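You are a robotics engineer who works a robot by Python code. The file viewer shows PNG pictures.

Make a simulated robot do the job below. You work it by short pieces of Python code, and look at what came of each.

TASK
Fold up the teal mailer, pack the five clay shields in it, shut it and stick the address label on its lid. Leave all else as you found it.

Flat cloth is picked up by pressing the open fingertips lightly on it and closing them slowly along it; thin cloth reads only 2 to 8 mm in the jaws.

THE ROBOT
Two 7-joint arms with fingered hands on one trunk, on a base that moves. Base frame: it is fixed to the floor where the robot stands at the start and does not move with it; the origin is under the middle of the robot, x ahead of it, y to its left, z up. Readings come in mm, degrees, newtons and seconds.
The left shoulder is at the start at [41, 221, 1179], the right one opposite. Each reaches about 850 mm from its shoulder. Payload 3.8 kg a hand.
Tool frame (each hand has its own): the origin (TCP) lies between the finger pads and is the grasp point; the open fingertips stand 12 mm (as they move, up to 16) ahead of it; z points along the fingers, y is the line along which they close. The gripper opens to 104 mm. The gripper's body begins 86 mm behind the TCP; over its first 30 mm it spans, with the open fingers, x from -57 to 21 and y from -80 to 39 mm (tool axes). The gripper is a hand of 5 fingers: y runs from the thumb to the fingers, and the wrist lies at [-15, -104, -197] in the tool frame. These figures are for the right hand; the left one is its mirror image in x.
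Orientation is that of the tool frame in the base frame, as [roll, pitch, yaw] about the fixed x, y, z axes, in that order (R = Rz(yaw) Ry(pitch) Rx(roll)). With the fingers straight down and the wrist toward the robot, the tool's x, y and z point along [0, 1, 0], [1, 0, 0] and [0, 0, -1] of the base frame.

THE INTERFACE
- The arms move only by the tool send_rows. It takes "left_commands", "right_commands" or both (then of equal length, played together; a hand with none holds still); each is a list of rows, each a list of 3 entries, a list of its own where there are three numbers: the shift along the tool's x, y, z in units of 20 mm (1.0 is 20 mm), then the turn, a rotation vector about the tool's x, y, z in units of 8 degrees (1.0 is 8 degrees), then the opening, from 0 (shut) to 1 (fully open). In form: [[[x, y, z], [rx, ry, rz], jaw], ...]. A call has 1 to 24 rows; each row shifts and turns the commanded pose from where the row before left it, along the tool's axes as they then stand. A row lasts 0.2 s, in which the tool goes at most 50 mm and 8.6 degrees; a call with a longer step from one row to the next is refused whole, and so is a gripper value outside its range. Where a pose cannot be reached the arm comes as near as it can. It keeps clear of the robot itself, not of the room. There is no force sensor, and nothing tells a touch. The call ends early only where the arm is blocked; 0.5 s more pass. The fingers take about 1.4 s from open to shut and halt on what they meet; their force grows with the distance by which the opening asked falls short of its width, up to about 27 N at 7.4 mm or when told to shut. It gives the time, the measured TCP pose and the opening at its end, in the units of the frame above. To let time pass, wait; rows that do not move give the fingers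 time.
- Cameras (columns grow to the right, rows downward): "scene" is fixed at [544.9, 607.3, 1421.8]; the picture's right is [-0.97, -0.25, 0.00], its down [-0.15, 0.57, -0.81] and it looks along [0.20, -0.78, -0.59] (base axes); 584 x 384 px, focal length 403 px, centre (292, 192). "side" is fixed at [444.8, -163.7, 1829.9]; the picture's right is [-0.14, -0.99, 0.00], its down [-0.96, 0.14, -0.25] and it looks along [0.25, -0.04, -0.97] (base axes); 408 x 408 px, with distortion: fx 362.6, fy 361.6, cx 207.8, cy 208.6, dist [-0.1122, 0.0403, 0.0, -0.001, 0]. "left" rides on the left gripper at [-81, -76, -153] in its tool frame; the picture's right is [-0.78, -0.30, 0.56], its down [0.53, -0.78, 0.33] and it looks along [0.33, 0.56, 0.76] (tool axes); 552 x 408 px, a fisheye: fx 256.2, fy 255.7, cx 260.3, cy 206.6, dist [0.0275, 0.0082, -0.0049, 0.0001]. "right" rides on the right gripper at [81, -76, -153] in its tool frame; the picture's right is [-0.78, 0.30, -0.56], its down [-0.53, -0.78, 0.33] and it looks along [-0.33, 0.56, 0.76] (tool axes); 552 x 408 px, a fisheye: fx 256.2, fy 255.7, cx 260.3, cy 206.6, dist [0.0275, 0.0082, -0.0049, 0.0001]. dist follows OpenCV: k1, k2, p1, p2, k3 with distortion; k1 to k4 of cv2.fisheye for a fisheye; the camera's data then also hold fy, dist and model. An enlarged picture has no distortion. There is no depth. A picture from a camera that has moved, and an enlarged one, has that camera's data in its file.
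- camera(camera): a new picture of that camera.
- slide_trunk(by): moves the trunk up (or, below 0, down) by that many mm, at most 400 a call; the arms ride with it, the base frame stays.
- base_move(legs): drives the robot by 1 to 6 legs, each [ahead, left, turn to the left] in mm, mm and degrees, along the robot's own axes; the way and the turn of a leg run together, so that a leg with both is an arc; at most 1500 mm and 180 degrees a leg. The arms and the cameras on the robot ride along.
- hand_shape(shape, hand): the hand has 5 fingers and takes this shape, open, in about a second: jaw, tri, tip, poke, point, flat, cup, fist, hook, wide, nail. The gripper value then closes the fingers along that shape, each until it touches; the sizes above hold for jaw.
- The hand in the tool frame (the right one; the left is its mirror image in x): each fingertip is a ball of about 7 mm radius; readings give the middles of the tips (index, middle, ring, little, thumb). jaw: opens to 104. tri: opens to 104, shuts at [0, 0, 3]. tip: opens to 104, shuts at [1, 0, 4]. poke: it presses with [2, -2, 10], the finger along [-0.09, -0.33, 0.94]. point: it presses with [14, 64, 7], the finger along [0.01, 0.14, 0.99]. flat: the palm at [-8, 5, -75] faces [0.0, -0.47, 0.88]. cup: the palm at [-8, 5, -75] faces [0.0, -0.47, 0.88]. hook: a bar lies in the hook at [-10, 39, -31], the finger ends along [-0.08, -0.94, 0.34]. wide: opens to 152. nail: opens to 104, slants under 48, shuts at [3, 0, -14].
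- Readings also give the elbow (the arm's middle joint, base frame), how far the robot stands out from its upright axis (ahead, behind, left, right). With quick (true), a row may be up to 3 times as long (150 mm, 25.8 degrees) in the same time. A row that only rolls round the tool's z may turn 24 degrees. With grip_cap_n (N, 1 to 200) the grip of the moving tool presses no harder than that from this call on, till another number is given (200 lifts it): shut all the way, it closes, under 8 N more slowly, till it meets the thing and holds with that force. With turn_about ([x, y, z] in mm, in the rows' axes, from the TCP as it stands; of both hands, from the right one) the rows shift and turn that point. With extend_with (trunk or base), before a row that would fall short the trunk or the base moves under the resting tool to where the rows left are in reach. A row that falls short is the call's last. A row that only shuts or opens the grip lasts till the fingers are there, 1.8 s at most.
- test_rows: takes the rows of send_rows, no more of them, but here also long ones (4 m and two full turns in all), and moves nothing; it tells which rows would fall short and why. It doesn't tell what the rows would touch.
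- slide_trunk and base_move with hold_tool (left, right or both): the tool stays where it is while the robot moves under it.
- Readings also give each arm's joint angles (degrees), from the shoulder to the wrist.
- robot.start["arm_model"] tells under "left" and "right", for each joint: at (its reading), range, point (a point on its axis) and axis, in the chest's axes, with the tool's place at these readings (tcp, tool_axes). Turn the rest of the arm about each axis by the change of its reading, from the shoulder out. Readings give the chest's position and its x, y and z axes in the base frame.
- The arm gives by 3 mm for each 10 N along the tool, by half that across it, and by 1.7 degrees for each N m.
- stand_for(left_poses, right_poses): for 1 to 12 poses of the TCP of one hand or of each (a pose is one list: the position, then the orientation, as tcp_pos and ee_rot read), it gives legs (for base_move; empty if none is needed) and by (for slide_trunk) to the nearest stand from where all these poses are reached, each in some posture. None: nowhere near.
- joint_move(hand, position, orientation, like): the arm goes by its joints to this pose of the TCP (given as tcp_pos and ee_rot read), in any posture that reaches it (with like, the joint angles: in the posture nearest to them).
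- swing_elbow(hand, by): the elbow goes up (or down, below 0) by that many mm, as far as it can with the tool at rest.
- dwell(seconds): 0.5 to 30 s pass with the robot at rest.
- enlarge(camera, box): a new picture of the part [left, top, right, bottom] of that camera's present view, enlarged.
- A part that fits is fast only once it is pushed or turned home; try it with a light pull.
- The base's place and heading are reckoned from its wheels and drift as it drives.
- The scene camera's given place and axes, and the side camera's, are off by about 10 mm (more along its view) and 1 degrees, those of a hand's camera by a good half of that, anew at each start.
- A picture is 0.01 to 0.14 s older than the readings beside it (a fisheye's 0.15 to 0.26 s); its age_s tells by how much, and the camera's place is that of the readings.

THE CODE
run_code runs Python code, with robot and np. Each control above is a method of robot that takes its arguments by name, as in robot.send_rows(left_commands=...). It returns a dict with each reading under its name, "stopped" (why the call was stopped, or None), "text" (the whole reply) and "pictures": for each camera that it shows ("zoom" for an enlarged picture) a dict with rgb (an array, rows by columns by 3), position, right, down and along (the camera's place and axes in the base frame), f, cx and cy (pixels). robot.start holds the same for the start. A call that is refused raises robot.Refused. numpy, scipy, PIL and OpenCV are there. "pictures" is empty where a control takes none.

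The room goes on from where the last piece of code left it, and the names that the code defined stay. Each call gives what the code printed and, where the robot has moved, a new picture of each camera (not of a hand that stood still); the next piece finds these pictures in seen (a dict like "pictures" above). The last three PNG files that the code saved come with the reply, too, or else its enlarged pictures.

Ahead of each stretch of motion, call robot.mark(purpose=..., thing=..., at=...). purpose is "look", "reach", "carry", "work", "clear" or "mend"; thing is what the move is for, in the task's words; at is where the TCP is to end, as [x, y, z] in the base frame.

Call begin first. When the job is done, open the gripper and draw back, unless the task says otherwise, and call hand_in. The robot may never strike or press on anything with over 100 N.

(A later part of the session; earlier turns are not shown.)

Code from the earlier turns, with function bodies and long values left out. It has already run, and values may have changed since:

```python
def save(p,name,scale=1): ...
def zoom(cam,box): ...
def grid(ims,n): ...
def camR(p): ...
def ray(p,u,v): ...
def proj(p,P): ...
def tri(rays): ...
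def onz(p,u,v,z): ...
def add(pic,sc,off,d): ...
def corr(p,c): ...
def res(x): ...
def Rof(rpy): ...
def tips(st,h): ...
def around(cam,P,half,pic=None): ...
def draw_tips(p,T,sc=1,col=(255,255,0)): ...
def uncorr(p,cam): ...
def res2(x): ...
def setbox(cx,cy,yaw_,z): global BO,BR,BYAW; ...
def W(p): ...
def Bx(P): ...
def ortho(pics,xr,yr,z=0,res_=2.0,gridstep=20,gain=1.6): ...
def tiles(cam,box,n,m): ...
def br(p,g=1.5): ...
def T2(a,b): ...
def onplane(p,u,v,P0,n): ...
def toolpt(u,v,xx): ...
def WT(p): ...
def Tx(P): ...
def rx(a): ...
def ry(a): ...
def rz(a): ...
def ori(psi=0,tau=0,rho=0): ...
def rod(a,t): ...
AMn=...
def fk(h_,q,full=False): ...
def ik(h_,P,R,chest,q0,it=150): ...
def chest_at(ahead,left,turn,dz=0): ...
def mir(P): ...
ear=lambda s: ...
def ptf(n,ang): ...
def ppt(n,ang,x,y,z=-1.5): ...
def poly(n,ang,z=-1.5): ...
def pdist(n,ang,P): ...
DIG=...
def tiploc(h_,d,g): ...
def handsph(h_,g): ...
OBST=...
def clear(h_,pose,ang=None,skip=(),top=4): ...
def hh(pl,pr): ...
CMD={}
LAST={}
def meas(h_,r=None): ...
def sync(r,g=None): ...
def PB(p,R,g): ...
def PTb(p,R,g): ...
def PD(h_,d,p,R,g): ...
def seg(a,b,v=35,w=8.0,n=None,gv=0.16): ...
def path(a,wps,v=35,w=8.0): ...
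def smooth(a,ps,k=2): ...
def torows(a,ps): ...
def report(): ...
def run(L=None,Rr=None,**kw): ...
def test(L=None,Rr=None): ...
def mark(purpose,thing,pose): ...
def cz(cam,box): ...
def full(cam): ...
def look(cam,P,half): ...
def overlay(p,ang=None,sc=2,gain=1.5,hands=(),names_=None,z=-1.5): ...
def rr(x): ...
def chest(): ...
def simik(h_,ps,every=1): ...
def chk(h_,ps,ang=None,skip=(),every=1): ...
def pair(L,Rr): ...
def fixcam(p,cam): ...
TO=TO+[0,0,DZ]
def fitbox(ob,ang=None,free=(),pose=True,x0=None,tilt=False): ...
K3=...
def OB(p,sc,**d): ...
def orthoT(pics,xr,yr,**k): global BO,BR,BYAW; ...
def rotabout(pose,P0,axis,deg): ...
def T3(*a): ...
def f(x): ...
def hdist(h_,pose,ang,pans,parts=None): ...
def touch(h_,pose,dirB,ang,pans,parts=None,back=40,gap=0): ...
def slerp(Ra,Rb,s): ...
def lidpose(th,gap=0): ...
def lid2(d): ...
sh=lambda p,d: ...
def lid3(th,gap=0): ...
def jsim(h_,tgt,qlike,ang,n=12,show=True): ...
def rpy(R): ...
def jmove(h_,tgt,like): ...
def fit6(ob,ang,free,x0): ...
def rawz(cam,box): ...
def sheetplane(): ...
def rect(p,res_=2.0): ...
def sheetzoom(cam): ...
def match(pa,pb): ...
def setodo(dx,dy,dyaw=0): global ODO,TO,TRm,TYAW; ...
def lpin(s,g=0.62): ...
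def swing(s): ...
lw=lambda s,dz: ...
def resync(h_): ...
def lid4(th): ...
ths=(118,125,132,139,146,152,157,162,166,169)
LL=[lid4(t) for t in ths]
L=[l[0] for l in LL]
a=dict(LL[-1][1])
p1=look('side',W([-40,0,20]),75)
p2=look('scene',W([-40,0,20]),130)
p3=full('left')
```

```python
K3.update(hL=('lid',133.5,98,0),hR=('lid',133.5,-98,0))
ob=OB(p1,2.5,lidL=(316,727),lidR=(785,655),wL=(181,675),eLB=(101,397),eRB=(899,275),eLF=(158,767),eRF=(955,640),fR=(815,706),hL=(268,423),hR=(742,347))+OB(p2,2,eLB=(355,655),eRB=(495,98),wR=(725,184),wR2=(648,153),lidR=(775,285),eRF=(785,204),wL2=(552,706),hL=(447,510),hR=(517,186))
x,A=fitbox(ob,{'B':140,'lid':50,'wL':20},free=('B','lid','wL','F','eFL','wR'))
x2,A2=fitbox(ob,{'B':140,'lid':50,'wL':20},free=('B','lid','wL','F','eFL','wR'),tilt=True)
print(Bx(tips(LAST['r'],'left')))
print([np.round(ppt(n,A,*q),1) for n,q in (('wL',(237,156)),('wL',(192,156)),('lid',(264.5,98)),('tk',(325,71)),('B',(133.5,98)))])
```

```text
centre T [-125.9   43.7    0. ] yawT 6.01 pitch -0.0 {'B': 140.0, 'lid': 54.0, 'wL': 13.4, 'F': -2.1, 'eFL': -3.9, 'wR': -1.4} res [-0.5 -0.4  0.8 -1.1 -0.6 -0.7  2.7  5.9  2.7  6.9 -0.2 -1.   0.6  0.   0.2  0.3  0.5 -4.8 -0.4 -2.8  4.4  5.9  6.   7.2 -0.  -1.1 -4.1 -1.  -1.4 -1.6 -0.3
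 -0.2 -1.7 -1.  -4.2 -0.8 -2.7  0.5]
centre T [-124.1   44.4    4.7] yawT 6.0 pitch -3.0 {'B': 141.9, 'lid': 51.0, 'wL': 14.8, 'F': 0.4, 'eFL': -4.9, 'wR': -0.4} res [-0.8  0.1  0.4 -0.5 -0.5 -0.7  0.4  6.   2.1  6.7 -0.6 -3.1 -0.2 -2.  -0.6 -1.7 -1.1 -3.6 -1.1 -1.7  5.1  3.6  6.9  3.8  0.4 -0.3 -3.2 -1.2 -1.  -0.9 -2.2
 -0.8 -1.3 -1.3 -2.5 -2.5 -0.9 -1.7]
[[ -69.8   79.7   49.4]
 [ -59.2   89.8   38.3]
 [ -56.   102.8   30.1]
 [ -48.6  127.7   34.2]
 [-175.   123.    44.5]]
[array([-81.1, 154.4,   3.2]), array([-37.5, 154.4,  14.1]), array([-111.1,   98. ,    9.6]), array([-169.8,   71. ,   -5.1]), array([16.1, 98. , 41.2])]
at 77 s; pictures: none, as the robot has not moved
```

```python
setbox(x[0],x[1],x[2],TO[2])
def tent(B):
    # lid's front end rests about 9 mm over the front wall
    zr=ppt('B',{'B':B},133.5,0)[2]; return {'B':B,'lid':180-B+np.degrees(np.arcsin((zr-9)/131)),'wL':12}
def ridge(B,xx,yy,R,gap=0):
    a=tent(B); return touch('left',PD('left','rg',ppt('lid',a,xx,yy,-12),R,1.0),[0,0,-1],a,['lid','B','wL','eBL'],('ix','md','rg','lt'),back=30,gap=gap),a
print(tent(141))
Rr_=ori(-20,0,-30)
w1=ridge(141,147,78,Rr_,gap=1)
pr=[ridge(B,147,78,Rr_) for B in (149,156,162,166)]
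L=path(CMD['left'],[(w1[0],24)])+[p[0] for p in pr]
AA=[tent(141)]*(len(L)-4)+[p[1] for p in pr]
for p,a in zip(L,AA): print(np.round(Bx(p[0])),clear('left',p,a,top=4), np.round(Bx(p[0]+p[1]@tiploc('left','rg',1))))
test(L); simik('left',L,3)
```

```text
{'B': 141, 'lid': np.float64(52.84590788645605), 'wL': 12}
[-94.  98.  50.] [(-5.6, 'lid', 'rg2'), (-5.3, 'wL', 'rg2'), (24.9, 'base', 'rg2'), (27.0, 'B', 'rg1')] [-31.  97.  32.]
[-79.  87.  55.] [(-2.3, 'lid', 'rg2'), (2.7, 'wL', 'rg2'), (14.4, 'B', 'rg1'), (17.2, 'eBL', 'rg1')] [-16.  87.  39.]
[-64.  76.  61.] [(1.0, 'lid', 'rg2'), (7.4, 'B', 'rg2'), (8.9, 'wL', 'lt2'), (12.7, 'eBL', 'lt2')] [-0. 78. 46.]
[-69.  76.  53.] [(0.0, 'lid', 'rg2'), (7.0, 'B', 'rg2'), (8.3, 'wL', 'lt2'), (12.3, 'eBL', 'lt2')] [-5. 78. 39.]
[-73.  76.  47.] [(0.0, 'lid', 'rg2'), (7.2, 'B', 'rg2'), (8.6, 'wL', 'lt2'), (12.6, 'eBL', 'lt2')] [-8. 78. 32.]
[-75.  76.  41.] [(0.1, 'lid', 'rg2'), (7.4, 'B', 'rg2'), (9.0, 'wL', 'lt2'), (12.9, 'eBL', 'lt2')] [-11.  78.  27.]
[-76.  76.  37.] [(0.0, 'lid', 'rg2'), (7.4, 'B', 'rg2'), (9.2, 'wL', 'lt2'), (13.0, 'eBL', 'lt2')] [-11.  78.  23.]
left 7 every row is in reach
left fingertips at the last pose, as now bent (base frame): [[565.0, 83.0, 840.0], [575.0, 95.0, 832.0], [579.0, 110.0, 827.0], [585.0, 133.0, 836.0], [459.0, 126.0, 839.0]]
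0 [ 19.  48. -28. 111.  70. -49.  25.] 0 0 elb [-581.  452.  179.] wr [-296.  287.  195.]
3 [ 31.  46. -38. 109.  58. -53.  35.] 0 0 elb [-541.  440.  187.] wr [-277.  245.  216.]
6 [ 31.  47. -41. 109.  57. -49.  36.] 0 0 elb [-544.  446.  191.] wr [-283.  245.  200.]
at 77 s; pictures: scene, side
```

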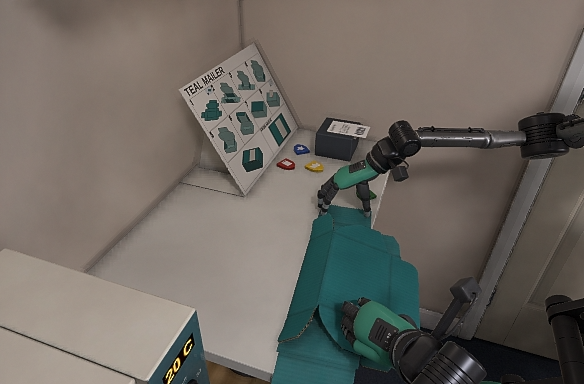

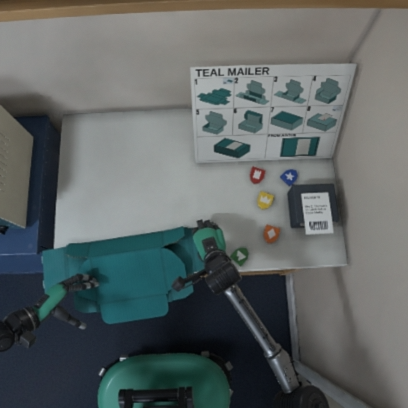

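```python
L[0]=sh(L[0],[-6,0,7]); L[1]=sh(L[1],[0,0,4]); L[2]=sh(L[2],[0,0,1])
mark('work','back wall of the teal mailer',L[-1])
r=run(L)
a=tent(166)
p1=look('side',W([-40,0,20]),75); p2=look('scene',W([-40,0,20]),130)
save(overlay(p1,a,2,hands=('left','right')),'a.png'); save(overlay(p2,a,2,hands=('left','right')),'b.png')
```

```text
left tcpB [-75.1  76.3  48. ] err [ 0.5  0.6 11.2] rot [ 0.1 -2.7  0.9] gap 103.1 q [ 24.  42. -32. 111.  52. -53.  33.] elbT [-557.  429.  169.]
right tcpB [  -1.  -215.9    9.5] err [-0.7 -1.4  6. ] rot [-0.3 -0.2  0.2] gap 89.7 q [ 42.  38. -41.  89.  38. -60.  19.] elbT [-493. -362.  191.]
at 79 s; pictures: scene, left, side, a.png, b.png
```

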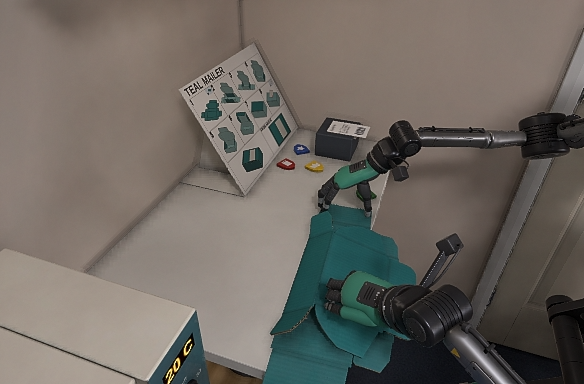

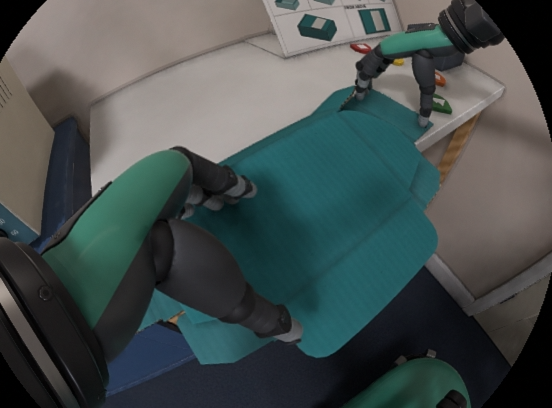

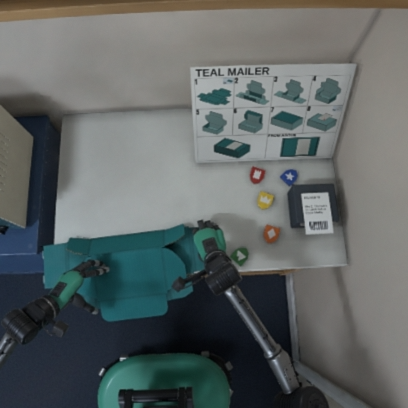

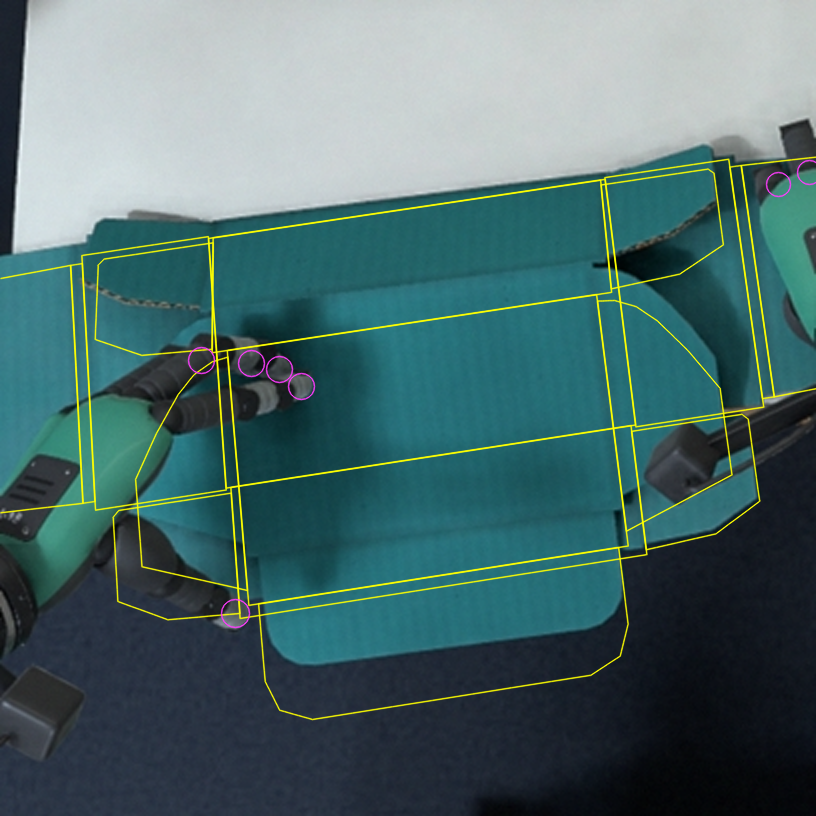

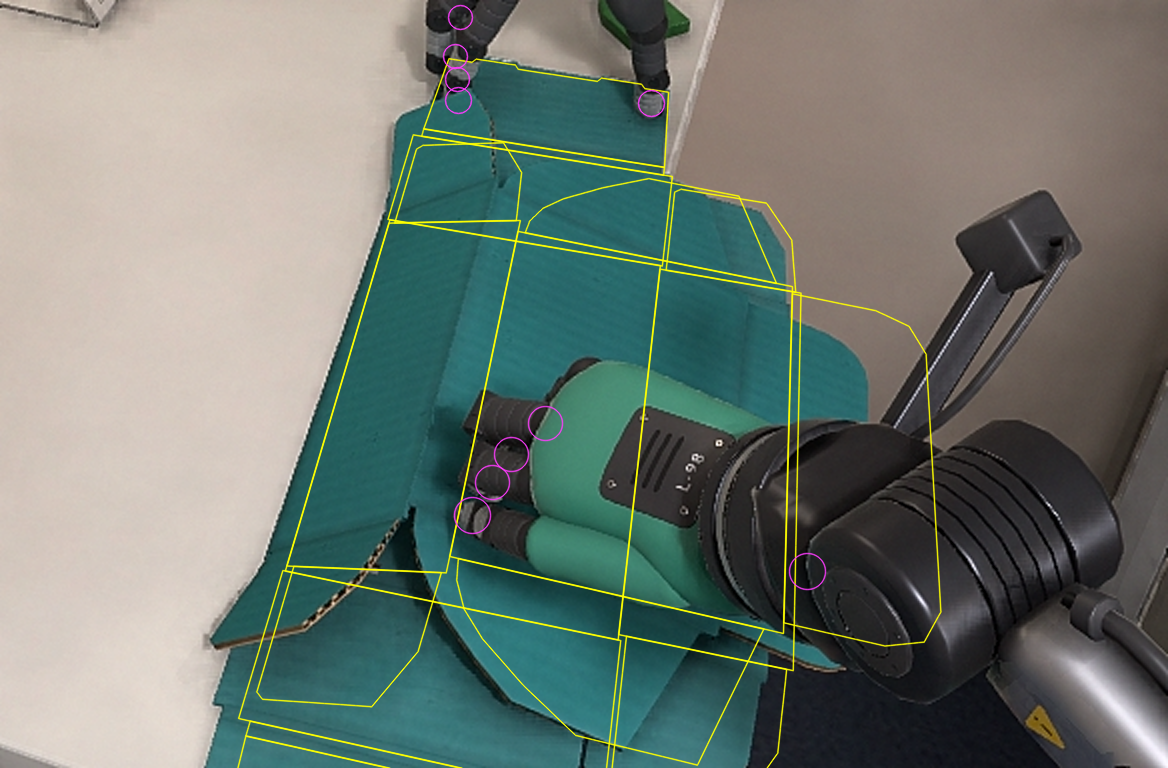

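```python
ob=OB(p1,2,hR=(600,264),eRB=(716,205),eLB=(84,283),lidL=(247,558),eRF=(760,500),fR=(648,549))+OB(p2,2,eLB=(303,628),hL=(413,512),hR=(500,181),wL2=(507,702),wL=(625,748),lidR=(750,300))
x,A=fitbox(ob,{'B':140,'lid':50,'wL':20},free=('B','lid','wL','eBL','eBR'))
print(Bx(tips(LAST['r'],'left')))
q1=look('scene',W([50,130,20]),45); q2=look('side',W([50,140,20]),30)
save(overlay(q1,None,1.5),'a.png'); save(overlay(q2,None,2),'b.png'); save(overlay(p2,A,2,hands=('left','right')),'c.png')
```

```text
centre T [-120.8   40.8    0. ] yawT 4.29 pitch -0.0 {'B': 144.7, 'lid': 52.0, 'wL': 10.5, 'eBL': -16.1, 'eBR': -17.3} res [-2.   0.3  1.9 -1.1  0.  -1.1  2.6 -0.  -0.3  0.9 -1.6  1.4  1.7  0.  -1.8 -2.6 -1.5  4.   1.6  0.  -0.6  1.   0.1 -1.4]
[[ -26.5   51.8   49.6]
 [ -15.2   64.1   41.8]
 [  -9.8   78.7   39.8]
 [  -5.2  102.    46.5]
 [-131.7   94.8   43.5]]
at 81 s; pictures: a.png, b.png, c.png
```

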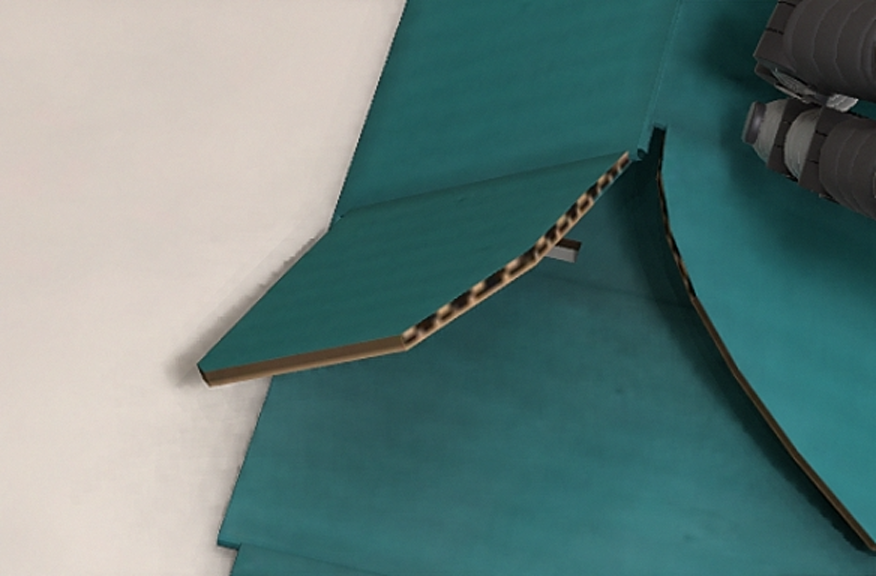

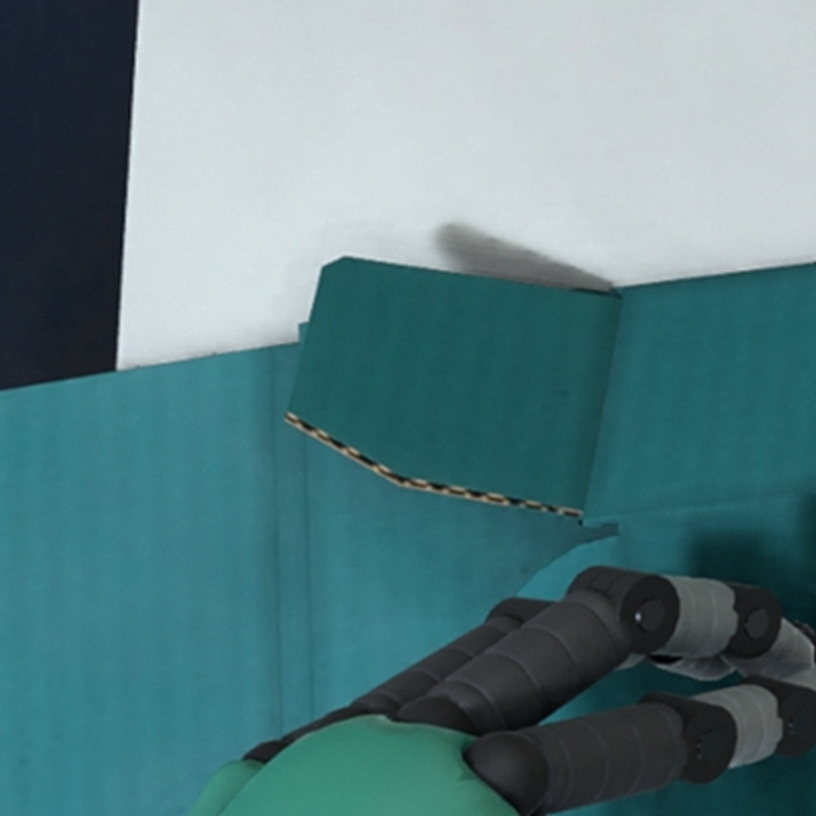

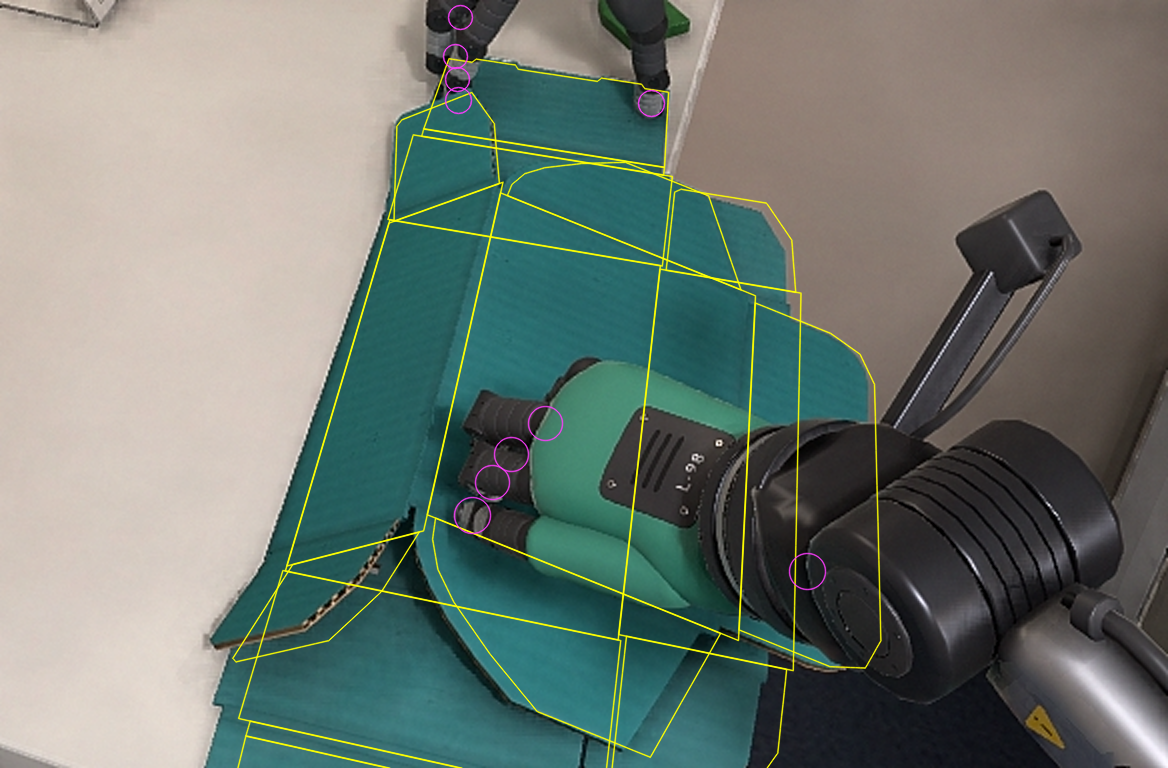

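```python
setbox(x[0],x[1],x[2],TO[2])
def lid5(B,l,xx,yy,psi,rho,gap=0):
    R=ori(psi,0,rho); a={'B':B,'wL':18,'lid':l}; n=ptf('lid',a)[0][:,2]
    return touch('left',PD('left','md',ppt('lid',a,xx,yy,-12),R,1.0),n,a,['wL','lid'],('ix','md','rg','lt'),back=30,gap=gap),a
sp=[(141,50,165,74,-20,-34),(136,42,180,86,-20,-41),(130,35,190,92,-18,-47),(121,31,198,96,-13,-52),(110,29,202,100,-9,-57),(99,28,204,104,-5,-62),(88,27,205,110,-2,-66),(78,26,205,118,0,-69),(68,25,205,130,3,-72),(62,24,205,150,5,-74)]
LL=[lid5(*s) for s in sp]; L=[l[0] for l in LL]
for (p,a) in LL: print(np.round(Bx(p[0])),clear('left',p,a,top=4),'R',round(hdist('right',CMD['right'],a,['lid','wR','tk','eBR','B']),1))
test(L); simik('left',L,3)
```

```text
[-76.  88.  60.] [(0.0, 'lid', 'rg2'), (3.7, 'wL', 'rg2'), (14.3, 'B', 'rg1'), (16.7, 'eBL', 'rg1')] R 16.6
[-84. 101.  73.] [(0.0, 'lid', 'rg2'), (0.0, 'wL', 'rg2'), (25.5, 'tk', 'th2'), (27.2, 'B', 'rg1')] R 16.1
[-84. 106.  89.] [(0.1, 'wL', 'rg2'), (1.5, 'lid', 'rg2'), (21.8, 'tk', 'th2'), (37.8, 'B', 'rg1')] R 15.3
[-76. 106. 109.] [(0.1, 'wL', 'rg2'), (3.9, 'lid', 'rg2'), (31.3, 'tk', 'th2'), (47.0, 'B', 'rg2')] R 14.5
[-58. 107. 126.] [(0.1, 'wL', 'rg2'), (3.4, 'lid', 'md2'), (47.1, 'tk', 'th1'), (50.6, 'B', 'rg2')] R 13.4
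[-37. 108. 138.] [(0.1, 'wL', 'rg2'), (3.1, 'lid', 'md2'), (42.6, 'tk', 'ix2'), (51.3, 'B', 'rg2')] R 14.2
[-14. 112. 144.] [(0.0, 'wL', 'rg2'), (5.2, 'lid', 'md2'), (39.2, 'tk', 'ix2'), (49.5, 'eBL', 'lt2')] R 16.8
[  7. 118. 145.] [(0.0, 'wL', 'md2'), (8.2, 'lid', 'ix2'), (39.9, 'tk', 'ix2'), (47.3, 'eBL', 'lt2')] R 18.7
[ 28. 128. 143.] [(0.1, 'wL', 'ix2'), (19.9, 'lid', 'ix2'), (45.8, 'tk', 'ix2'), (47.5, 'eBL', 'lt2')] R 20.7
[ 39. 146. 141.] [(0.0, 'wL', 'ix2'), (40.9, 'lid', 'ix2'), (53.9, 'eBL', 'rg2'), (60.7, 'tk', 'ix2')] R 21.8
left 10 every row is in reach
left fingertips at the last pose, as now bent (base frame): [[694.0, 173.0, 949.0], [699.0, 178.0, 933.0], [697.0, 186.0, 918.0], [693.0, 209.0, 909.0], [579.0, 168.0, 944.0]]
0 [ 28.  45. -32. 107.  66. -53.  27.] 0 0 elb [-551.  439.  181.] wr [-271.  269.  215.]
3 [ 19.  47. -20. 109.  82. -47.  27.] 0 0 elb [-582.  452.  180.] wr [-283.  319.  218.]
6 [ 20.  37. -13. 101.  82. -45.  31.] 0 0 elb [-568.  413.  150.] wr [-255.  333.  211.]
9 [ 22.  27.  -5.  89.  85. -46.  23.] 0 0 elb [-553.  373.  131.] wr [-227.  364.  181.]
at 81 s; pictures: scene, side
```

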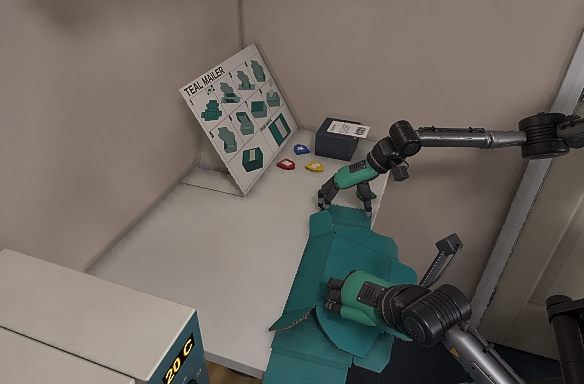

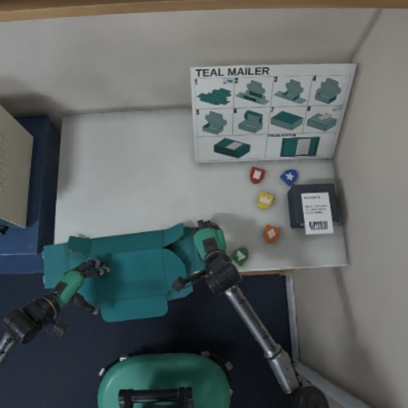

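```python
mark('clear','back wall of the teal mailer',L[-1])
r=run(L)
a={'B':68,'lid':25,'wL':18}
p1=look('side',W([20,0,60]),75); p2=look('scene',W([20,0,90]),140)
save(overlay(p1,a,2,hands=('left','right')),'a.png'); save(overlay(p2,a,2,hands=('left','right')),'b.png')
```

```text
left tcpB [ 38.2 144.7 140.7] err [-0.6 -1.3  0. ] rot [0.1 0.2 0.2] gap 103.1 q [ 23.  34. -12.  90.  92. -39.  24.] elbT [-553.  401.  148.]
right tcpB [   3.  -212.4    9.1] err [ 1.7 -1.3  5.6] rot [-0.2 -0.3  0.2] gap 89.5 q [ 42.  38. -41.  90.  38. -60.  19.] elbT [-494. -364.  188.]
at 84 s; pictures: scene, left, side, a.png, b.png
```

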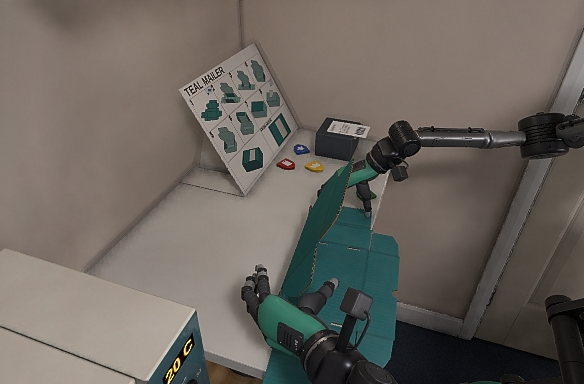

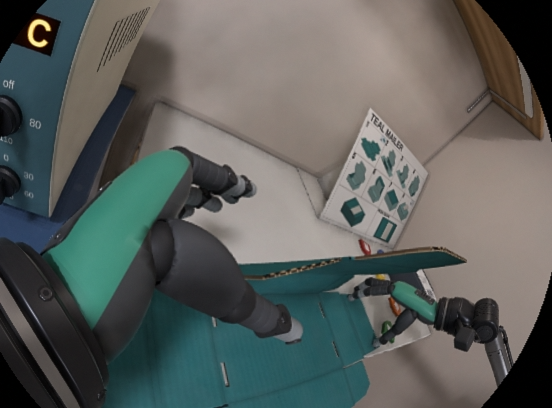

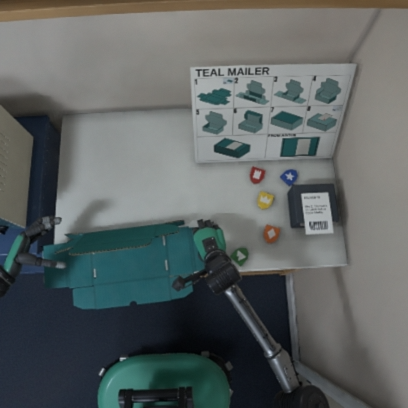

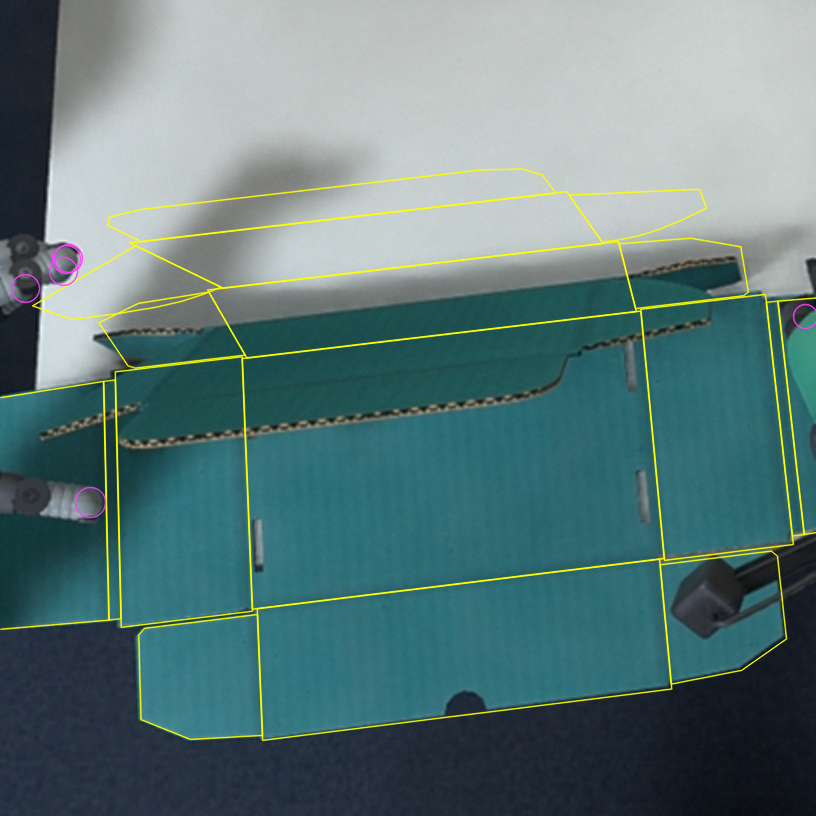

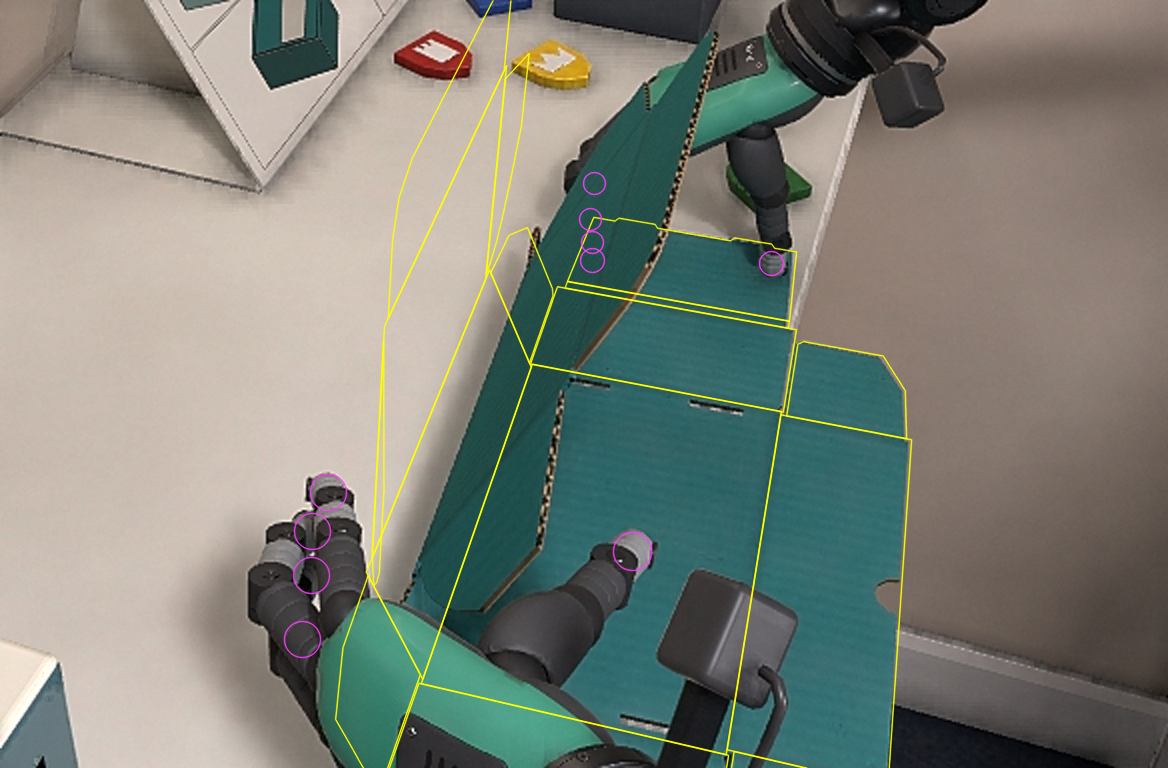

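```python
K3.update(tL=('tk',325,71,-1.5),tR=('tk',325,-71,-1.5))
ob=OB(p1,2,wL=(41,437),wR=(711,320),eLB=(95,338),eRB=(737,259),eLF=(141,719),eRF=(787,638),fL=(263,740),fR=(671,688),lidR=(570,355))+OB(p2,2,wL=(541,547),wL2=(484,609),wR=(647,85),eRB=(537,229),eRF=(884,356),fR=(910,439),iRF=(796,252))
x,A=fitbox(ob,{'B':80,'lid':30,'wL':20},free=('B','lid','wL','wR','eBL','eBR'))
setbox(x[0],x[1],x[2],TO[2]); ANG=dict(A)
save(overlay(p1,A,2,hands=('left','right')),'a.png'); save(overlay(p2,A,2,hands=('left','right')),'b.png')
```

```text
centre T [-120.9   42.1   -0. ] yawT 4.51 pitch -0.0 {'B': 87.8, 'lid': 27.5, 'wL': 14.9, 'wR': -0.3, 'eBL': -9.3, 'eBR': -10.1} res [-0.3 -0.3 -0.1  0.5 -0.1 -0.   0.2 -0.6 -1.4  1.  -1.2 -0.2 -1.4  0.7 -0.6  0.2  4.4 -0.9 -0.4  0.6  0.3  1.5  0.2 -1.3  0.6 -0.9 -1.  -0.7  0.6 -0.3 -0.6
 -0.7]
at 84 s; pictures: a.png, b.png
```

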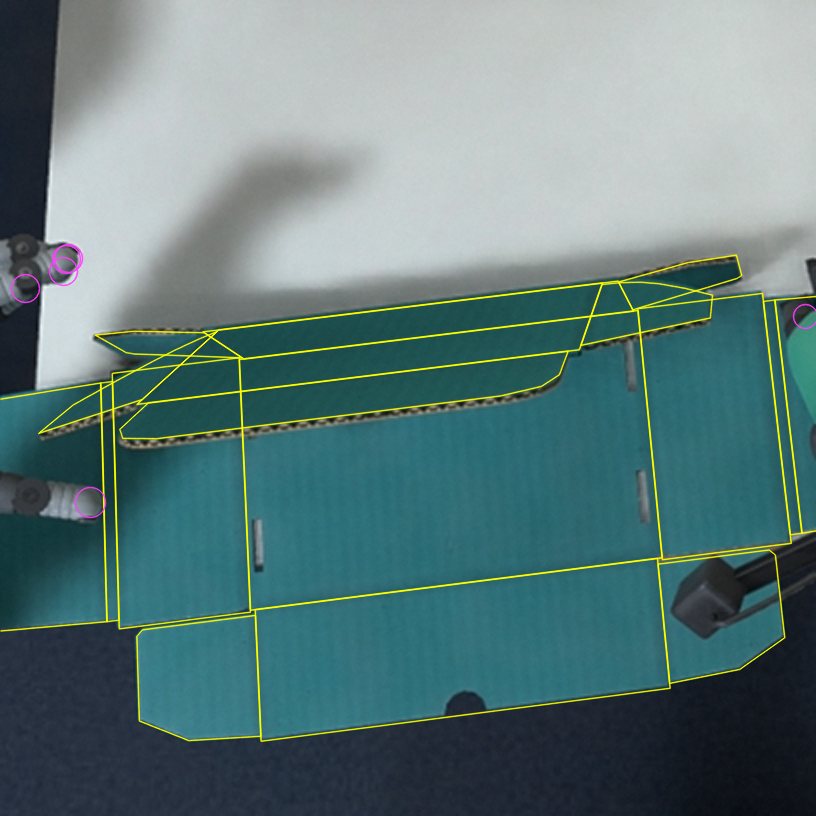

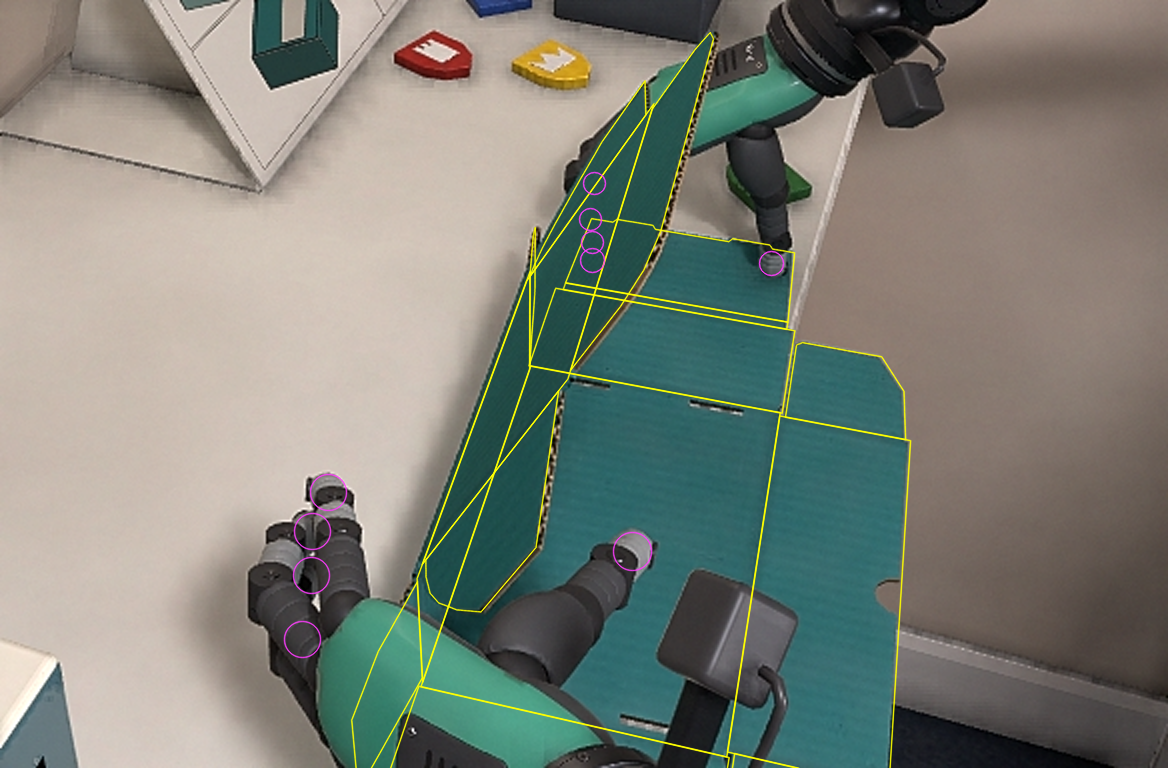

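```python
print([(j['range']) for j in robot.start['arm_model']['right']['joints']] if 'joints' in robot.start['arm_model']['right'] else robot.start['arm_model']['right'].keys())
def pin(h_,psi,rho,g,xx,yy,dz=0):
    # thumb and index (or lowest finger) level on the floor
    from scipy.optimize import brentq
    def f(t):
        R=ori(psi,t,rho); z={d:(R@tiploc(h_,d,g))[2] for d in DIG}; return z['th']-min(z[d] for d in ('ix','md','rg','lt'))
    t=brentq(f,-20,20); R=ori(psi,t,rho); return PD(h_,'th',[xx,yy,7-dz],R,g)
sweeps=[dict(ANG,F=f) for f in (90,110,130,143)]+[dict(ANG,F=80,eFL=150,eBL=150)]+[dict(ANG,F=85,eFL=90,eBL=90,oL=90,sL=s,iL=s) for s in (30,45,55,65,75)]
q0=np.array(LAST['r']['right_joint angles'])
for psi in (70,85,100):
  for rho in (-8,-16,-24):
    for xx in (8,16):
        P=pin('right',psi,rho,0.7,xx,-92)
        c=sorted([clear('right',P,a,skip=('base','table','oR'),top=1)[0] for a in sweeps])
        q,e1,e2,pts=ik('right',P[0],P[1],chest(),q0)
        cl=clear('right',P,ANG,skip=('base','table','oR'),top=1)
        print(psi,rho,xx,c[0],cl,np.round(q),round(e1),round(e2),np.round(Tx(pts[3])))
```

```text
dict_keys(['at', 'range', 'point', 'axis', 'slides', 'tcp', 'tool_axes'])
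70 -8 8 (-15.9, 'lid', 'palm') [(-15.9, 'lid', 'palm')] [ 60.  20. -58.  65.  74. -58. -48.] 0 0 [-417. -277.  221.]
70 -8 16 (-17.2, 'wR', 'wrist') [(-17.2, 'wR', 'wrist')] [ 61.  19. -58.  62.  74. -58. -50.] 0 0 [-413. -269.  224.]
70 -16 8 (-11.2, 'lid', 'lt0') [(-11.2, 'lid', 'lt0')] [ 57.  24. -58.  74.  66. -52. -45.] 0 0 [-430. -293.  210.]
70 -16 16 (-14.7, 'lid', 'palm') [(-14.7, 'lid', 'palm')] [ 58.  22. -58.  71.  66. -52. -46.] 0 0 [-426. -287.  213.]
70 -24 8 (-5.1, 'B', 'lt2') [(-5.1, 'B', 'lt2')] [ 54.  26. -58.  81.  56. -47. -42.] 0 0 [-443. -305.  200.]
70 -24 16 (-10.3, 'lid', 'lt0') [(-10.3, 'lid', 'lt0')] [ 55.  25. -58.  78.  57. -47. -43.] 0 0 [-439. -299.  202.]
85 -8 8 (-16.3, 'wR', 'wrist') [(-16.3, 'wR', 'wrist')] [ 62.  18. -57.  59.  83. -65. -68.] 0 0 [-410. -266.  227.]
85 -8 16 (-23.8, 'wR', 'wrist') [(-23.8, 'wR', 'wrist')] [ 63.  16. -57.  56.  83. -65. -69.] 0 0 [-405. -257.  230.]
85 -16 8 (-0.1, 'F', 'ix1') [(2.2, 'lid', 'palm')] [ 58.  22. -56.  70.  78. -58. -67.] 0 0 [-426. -288.  212.]
85 -16 16 (-5.0, 'lid', 'palm') [(-5.0, 'lid', 'palm')] [ 59.  21. -56.  67.  78. -59. -68.] 0 0 [-422. -281.  215.]
85 -24 8 (-5.9, 'F', 'ix1') [(12.8, 'lid', 'lt0')] [ 54.  26. -56.  77.  72. -52. -66.] 0 0 [-443. -305.  201.]
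85 -24 16 (1.3, 'F', 'ix1') [(5.6, 'lid', 'lt0')] [ 54.  25. -55.  75.  73. -52. -68.] 0 0 [-438. -299.  202.]
100 -8 8 (-23.7, 'wR', 'wrist') [(-23.7, 'wR', 'wrist')] [ 65.  15. -58.  52.  90. -73. -85.] 0 0 [-400. -251.  238.]
100 -8 16 (-30.9, 'wR', 'wrist') [(-30.9, 'wR', 'wrist')] [ 66.  13. -58.  47.  90. -73. -87.] 0 0 [-396. -241.  243.]
100 -16 8 (-10.6, 'F', 'ix1') [(-2.5, 'wR', 'wrist')] [ 60.  20. -56.  63.  86. -67. -85.] 0 0 [-418. -278.  219.]
100 -16 16 (-10.2, 'wR', 'wrist') [(-10.2, 'wR', 'wrist')] [ 61.  19. -55.  60.  87. -67. -87.] 0 0 [-414. -270.  222.]
100 -24 8 (-8.8, 'F', 'ix0') [(19.0, 'wR', 'wrist')] [ 54.  24. -53.  72.  83. -61. -88.] 0 0 [-438. -297.  202.]
100 -24 16 (-8.5, 'F', 'ix0') [(11.2, 'wR', 'wrist')] [ 55.  23. -53.  69.  84. -61. -89.] 0 0 [-433. -290.  205.]
at 84 s; pictures: none, as the robot has not moved
```

```python
print(AMn['right']['rng'].T, AMn['left']['rng'].T)
res=[]
for psi in (72,78,84,90,96):
  for rho in (-18,-23,-28,-33):
    for g in (0.5,0.75,1.0):
      for xx in (10,16,22,28):
        P=pin('right',psi,rho,g,xx,-(30+105*g)+10 if g>0.6 else -92)
        f=min(hdist('right',P,dict(ANG,F=f),['F','eFR']) for f in (110,125,135,143))
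        b=hdist('right',P,dict(ANG),['B','eBR']); l=hdist('right',P,dict(ANG),['lid','wR','tk'])
        res.append((round(min(f-3,b,l+4),1),psi,rho,g,xx,round(f,1),round(b,1),round(l,1)))
res.sort(reverse=True)
for r_ in res[:14]: print(r_)
```

```text
[[ -66.  -23. -147.    2. -164. -115. -172.]
 [ 170.  147.  147.  144.  164.  115.  172.]] [[ -66.  -23. -147.    2. -164. -115. -172.]
 [ 170.  147.  147.  144.  164.  115.  172.]]
(np.float64(1.0), 84, -18, 0.5, 16, np.float64(5.7), np.float64(1.0), np.float64(-2.0))
(np.float64(1.0), 84, -23, 1.0, 16, np.float64(4.0), np.float64(1.1), np.float64(1.0))
(np.float64(0.4), 84, -28, 0.75, 22, np.float64(3.4), np.float64(2.3), np.float64(2.4))
(np.float64(0.4), 84, -33, 0.75, 28, np.float64(4.1), np.float64(0.4), np.float64(1.1))
(np.float64(0.4), 84, -33, 0.5, 28, np.float64(3.4), np.float64(2.4), np.float64(3.3))
(np.float64(0.3), 90, -23, 1.0, 28, np.float64(5.3), np.float64(0.3), np.float64(-0.8))
(np.float64(0.2), 90, -18, 1.0, 22, np.float64(3.7), np.float64(1.5), np.float64(-3.8))
(np.float64(0.2), 90, -23, 0.75, 28, np.float64(5.4), np.float64(0.2), np.float64(-0.8))
(np.float64(0.2), 84, -28, 1.0, 22, np.float64(4.3), np.float64(0.2), np.float64(0.3))
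(np.float64(0.0), 90, -23, 0.5, 28, np.float64(5.3), np.float64(0.0), np.float64(-0.8))
(np.float64(-0.1), 84, -18, 1.0, 10, np.float64(2.9), np.float64(2.4), np.float64(0.9))
(np.float64(-0.2), 84, -23, 0.75, 16, np.float64(2.8), np.float64(3.4), np.float64(3.1))
(np.float64(-0.3), 84, -28, 0.5, 22, np.float64(2.7), np.float64(4.4), np.float64(4.4))
(np.float64(-0.4), 90, -18, 0.5, 22, np.float64(3.7), np.float64(1.5), np.float64(-4.4))
at 84 s; pictures: none, as the robot has not moved
```

```python
Rpin0=pin('right',84,-23,0.75,17,-96); Rpin=sh(Rpin0,[0,0,-6.5])
cR=CMD['right']; b0=Bx(cR[0])
Rw=[(PB(b0+[-6,0,26],ori(14,1,-4),0.85),25),(PB([-22,-185,48],ori(58,0,-20),0.78),40),(sh(Rpin0,[-12,-45,30]),45),(sh(Rpin0,[-2,-5,12]),40)]
Rp=smooth(cR,path(cR,Rw),1)+[sh(Rpin0,[0,0,2]),sh(Rpin0,[0,0,-3]),Rpin]
chk('right',Rp,ANG,skip=('base','oR','iR','sR','table'),every=2); simik('right',Rp,5)
def fw(F,gap=0,yy=68):
    tau=np.interp(F,[0,50,143],[52,45,28]); R=ori(np.interp(F,[0,143],[-22,-12]),tau,np.interp(F,[0,143],[-8,-12])); g=np.interp(F,[0,143],[0.5,0.42])
    a=dict(ANG,F=F); n=ptf('F',a)[0][:,2]; rr=np.interp(F,[0,40,90,143],[60,54,52,52])
    return touch('left',PD('left','th',ppt('F',a,-67-rr,yy,-12),R,g),n,a,['F'],('th',),back=30,gap=gap),a
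Fs=(0,12,25,40,55,70,85,100,113,125,135,142)
FW=[fw(F) for F in Fs]
for (p,a),F in zip(FW,Fs): print(F,np.round(Bx(p[0]+p[1]@tiploc('left','th',p[2]))),clear('left',p,a,top=3),hh(p,Rpin0))
```

```text
0 [  -3. -212.   17.] [(27.0, 'eBR', 'ix1'), (33.3, 'wR', 'palm'), (52.0, 'eFR', 'th2')]
2 [  -8. -208.   33.] [(25.4, 'wR', 'ix0'), (31.4, 'eBR', 'ix1'), (59.8, 'eFR', 'th2')]
4 [ -14. -199.   39.] [(21.5, 'wR', 'md0'), (32.5, 'eBR', 'rg1'), (57.7, 'lid', 'ix0')]
6 [ -19. -190.   45.] [(15.9, 'wR', 'rg0'), (36.3, 'eBR', 'rg1'), (49.8, 'lid', 'md0')]
8 [ -14. -162.   46.] [(9.3, 'wR', 'lt0'), (26.5, 'lid', 'rg0'), (32.6, 'eBR', 'rg1')]
10 [   1. -117.   43.] [(2.8, 'lid', 'lt0'), (3.6, 'wR', 'lt0'), (20.8, 'B', 'lt2')]
12 [ 13. -75.  32.] [(-0.4, 'lid', 'lt0'), (5.6, 'wR', 'palm'), (11.3, 'B', 'lt2')]
14 [ 20. -50.  13.] [(1.4, 'lid', 'lt0'), (2.5, 'B', 'lt1'), (10.7, 'wR', 'palm')]
16 [ 20. -50.   4.] [(2.1, 'B', 'lt1'), (5.0, 'lid', 'lt0'), (14.3, 'wR', 'palm')]
0 [ 43.  40. -44.  92.  38. -60.  19.] 0 0 elb [-494. -370.  197.] wr [-208. -208.  212.]
5 [ 51.  48. -54.  97.  53. -52. -11.] 0 0 elb [-493. -399.  232.] wr [-223. -210.  233.]
10 [ 55.  38. -56.  87.  74. -53. -57.] 0 0 elb [-459. -358.  224.] wr [-185. -175.  228.]
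15 [ 55.  24. -56.  74.  73. -52. -67.] 0 0 elb [-436. -296.  204.] wr [-161. -115.  192.]
16 [ 55.  24. -56.  73.  73. -52. -67.] 0 0 elb [-437. -295.  202.] wr [-161. -115.  188.]
0 [-127.   68.  -23.] [(0.1, 'F', 'th1'), (18.6, 'eFL', 'th1'), (21.9, 'base', 'rg2')] (86.3, 'ix2', 'ix0')
12 [-128.   68.   -7.] [(0.0, 'F', 'th1'), (19.5, 'eFL', 'th1'), (35.7, 'base', 'rg2')] (83.1, 'ix2', 'ix0')
25 [-124.   68.    9.] [(0.0, 'F', 'th2'), (19.9, 'eFL', 'th1'), (47.9, 'base', 'md2')] (77.9, 'ix2', 'ix0')
40 [-116.   68.   24.] [(0.0, 'F', 'th2'), (20.2, 'eFL', 'th1'), (46.8, 'base', 'th2')] (70.6, 'ix2', 'ix0')
55 [-105.   68.   37.] [(0.1, 'F', 'th2'), (20.8, 'eFL', 'th1'), (45.6, 'base', 'th2')] (63.4, 'ix2', 'ix0')
70 [-93.  68.  45.] [(0.0, 'F', 'th2'), (22.3, 'eFL', 'th1'), (45.0, 'base', 'th2')] (57.7, 'ix2', 'ix0')
85 [-80.  68.  50.] [(0.0, 'F', 'th2'), (24.2, 'eFL', 'th1'), (44.4, 'base', 'th2')] (53.0, 'ix2', 'ix0')
100 [-66.  68.  51.] [(-0.0, 'F', 'th2'), (26.2, 'eFL', 'th1'), (41.7, 'wL', 'rg0')] (49.6, 'ix2', 'ix0')
113 [-55.  68.  50.] [(-0.0, 'F', 'th2'), (27.6, 'eFL', 'th2'), (31.0, 'wL', 'rg0')] (46.8, 'ix2', 'md0')
125 [-44.  68.  46.] [(0.0, 'F', 'th2'), (22.7, 'wL', 'rg0'), (22.9, 'lid', 'md0')] (41.9, 'ix2', 'md0')
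135 [-36.  68.  41.] [(-0.0, 'F', 'th2'), (17.0, 'lid', 'md0'), (17.1, 'wL', 'rg0')] (37.9, 'ix2', 'md0')
142 [-31.  68.  37.] [(-0.0, 'F', 'th2'), (13.8, 'lid', 'md0'), (14.1, 'wL', 'rg0')] (36.1, 'ix2', 'md0')
at 84 s; pictures: none, as the robot has not moved
```

```python
Rw=[(PB(b0+[-8,0,26],ori(14,1,-4),0.85),25),(PB([-26,-185,46],ori(58,0,-20),0.78),40),(sh(Rpin0,[-22,-45,26]),45),(sh(Rpin0,[-5,-5,10]),40)]
Rp=smooth(cR,path(cR,Rw),1)+[sh(Rpin0,[0,0,2]),sh(Rpin0,[0,0,-3]),Rpin]
print(min(clear('right',p,ANG,skip=('base','oR','iR','sR','table'),top=1) for p in Rp[:-3]))
cL=CMD['left']; f0=fw(0,gap=7)[0]
Lw=[(sh(cL,[-10,45,-5]),30),(PB([-85,175,105],ori(-8,22,-45),0.75),40),(sh(f0,[-28,18,38]),40),(f0,25)]
Lp=smooth(cL,path(cL,Lw),1)
chk('left',Lp,ANG,every=1); simik('left',Lp+[p for p,a in FW],3); pair(Lp,Rp); test(Lp,Rp)
```

```text
[(2.5, 'lid', 'lt0')]
0 [ 34. 167. 138.] [(30.3, 'wL', 'th2'), (55.9, 'eBL', 'rg2'), (59.9, 'oven', 'palm')]
1 [ 23. 183. 134.] [(46.9, 'wL', 'th2'), (58.8, 'oven', 'rg0'), (59.7, 'eBL', 'rg2')]
2 [  1. 186. 128.] [(38.1, 'wL', 'ix2'), (63.5, 'eBL', 'rg2'), (73.9, 'oven', 'rg0')]
3 [-28. 182. 120.] [(20.9, 'wL', 'ix2'), (76.4, 'eBL', 'rg2'), (77.9, 'lid', 'ix2')]
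4 [-56. 179. 113.] [(30.8, 'wL', 'ix2'), (84.4, 'lid', 'ix2'), (91.4, 'iL', 'lt1')]
5 [-80. 172. 104.] [(48.7, 'wL', 'ix1'), (82.6, 'eFL', 'th2'), (89.8, 'iL', 'rg2')]
6 [-94. 160.  93.] [(61.0, 'wL', 'ix1'), (68.2, 'eFL', 'th2'), (81.1, 'F', 'th2')]
7 [-102.  144.   81.] [(52.8, 'eFL', 'th2'), (60.9, 'F', 'th2'), (75.2, 'wL', 'md1')]
8 [-111.  129.   69.] [(38.9, 'eFL', 'th2'), (42.3, 'F', 'th2'), (71.7, 'oL', 'rg2')]
9 [-119.  113.   57.] [(26.4, 'F', 'th2'), (26.9, 'eFL', 'th2'), (65.6, 'oL', 'rg2')]
10 [-128.   98.   45.] [(16.5, 'F', 'th2'), (19.1, 'eFL', 'th2'), (61.2, 'oL', 'rg2')]
11 [-132.   85.   32.] [(9.9, 'F', 'th2'), (19.1, 'eFL', 'th2'), (55.4, 'oL', 'rg2')]
12 [-127.   77.   20.] [(4.9, 'F', 'th2'), (20.2, 'eFL', 'th2'), (44.0, 'base', 'rg2')]
13 [-118.   71.    7.] [(5.8, 'F', 'th2'), (18.6, 'eFL', 'th1'), (28.3, 'base', 'rg2')]
14 [-108.   65.   -5.] [(7.1, 'F', 'th1'), (12.6, 'base', 'rg2'), (17.1, 'eFL', 'lt2')]
0 [ 21.  31.  -5.  89.  91. -46.  21.] 0 0 elb [-561.  391.  137.] wr [-234.  386.  178.]
3 [  4.  33.   3. 109.  74. -42.  25.] 0 0 elb [-634.  404.  128.] wr [-312.  374.  190.]
6 [-14.  31.   2. 128.  41. -32.  31.] 0 0 elb [-713.  393.  128.] wr [-399.  308.  178.]
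9 [-22.  21.  -9. 127.  12. -13.  23.] 0 0 elb [-755.  342.  116.] wr [-442.  240.  116.]
12 [-23.  11. -14. 117.  -3.   3.  13.] 0 0 elb [-768.  290.  107.] wr [-457.  194.   57.]
15 [-18.   9. -15. 111.   2.   4.   8.] 0 0 elb [-747.  281.   97.] wr [-437.  183.   41.]
18 [-16.   8. -16. 121.  -8. -14.  18.] 0 0 elb [-736.  278.   94.] wr [-423.  178.  106.]
21 [ -1.  20. -23. 121. -13. -34.  39.] 0 0 elb [-660.  330.   93.] wr [-377.  174.  156.]
24 [ 13.  25. -29. 114.  -6. -44.  46.] 0 0 elb [-596.  354.  107.] wr [-329.  172.  173.]
26 [ 18.  26. -31. 110.  -3. -46.  48.] 0 0 elb [-575.  359.  115.] wr [-311.  172.  172.]
hands 16 (87.0, 'ix2', 'ix0')
left 15 every row is in reach
left fingertips at the last pose, as now bent (base frame): [[524.0, 82.0, 840.0], [534.0, 97.0, 841.0], [538.0, 114.0, 841.0], [528.0, 135.0, 849.0], [455.0, 104.0, 750.0]]
right 17 every row is in reach
right fingertips at the last pose, as now bent (base frame): [[618.0, 33.0, 803.0], [634.0, 31.0, 810.0], [647.0, 31.0, 820.0], [655.0, 29.0, 841.0], [614.0, -71.0, 805.0]]
at 84 s; pictures: scene, side
```

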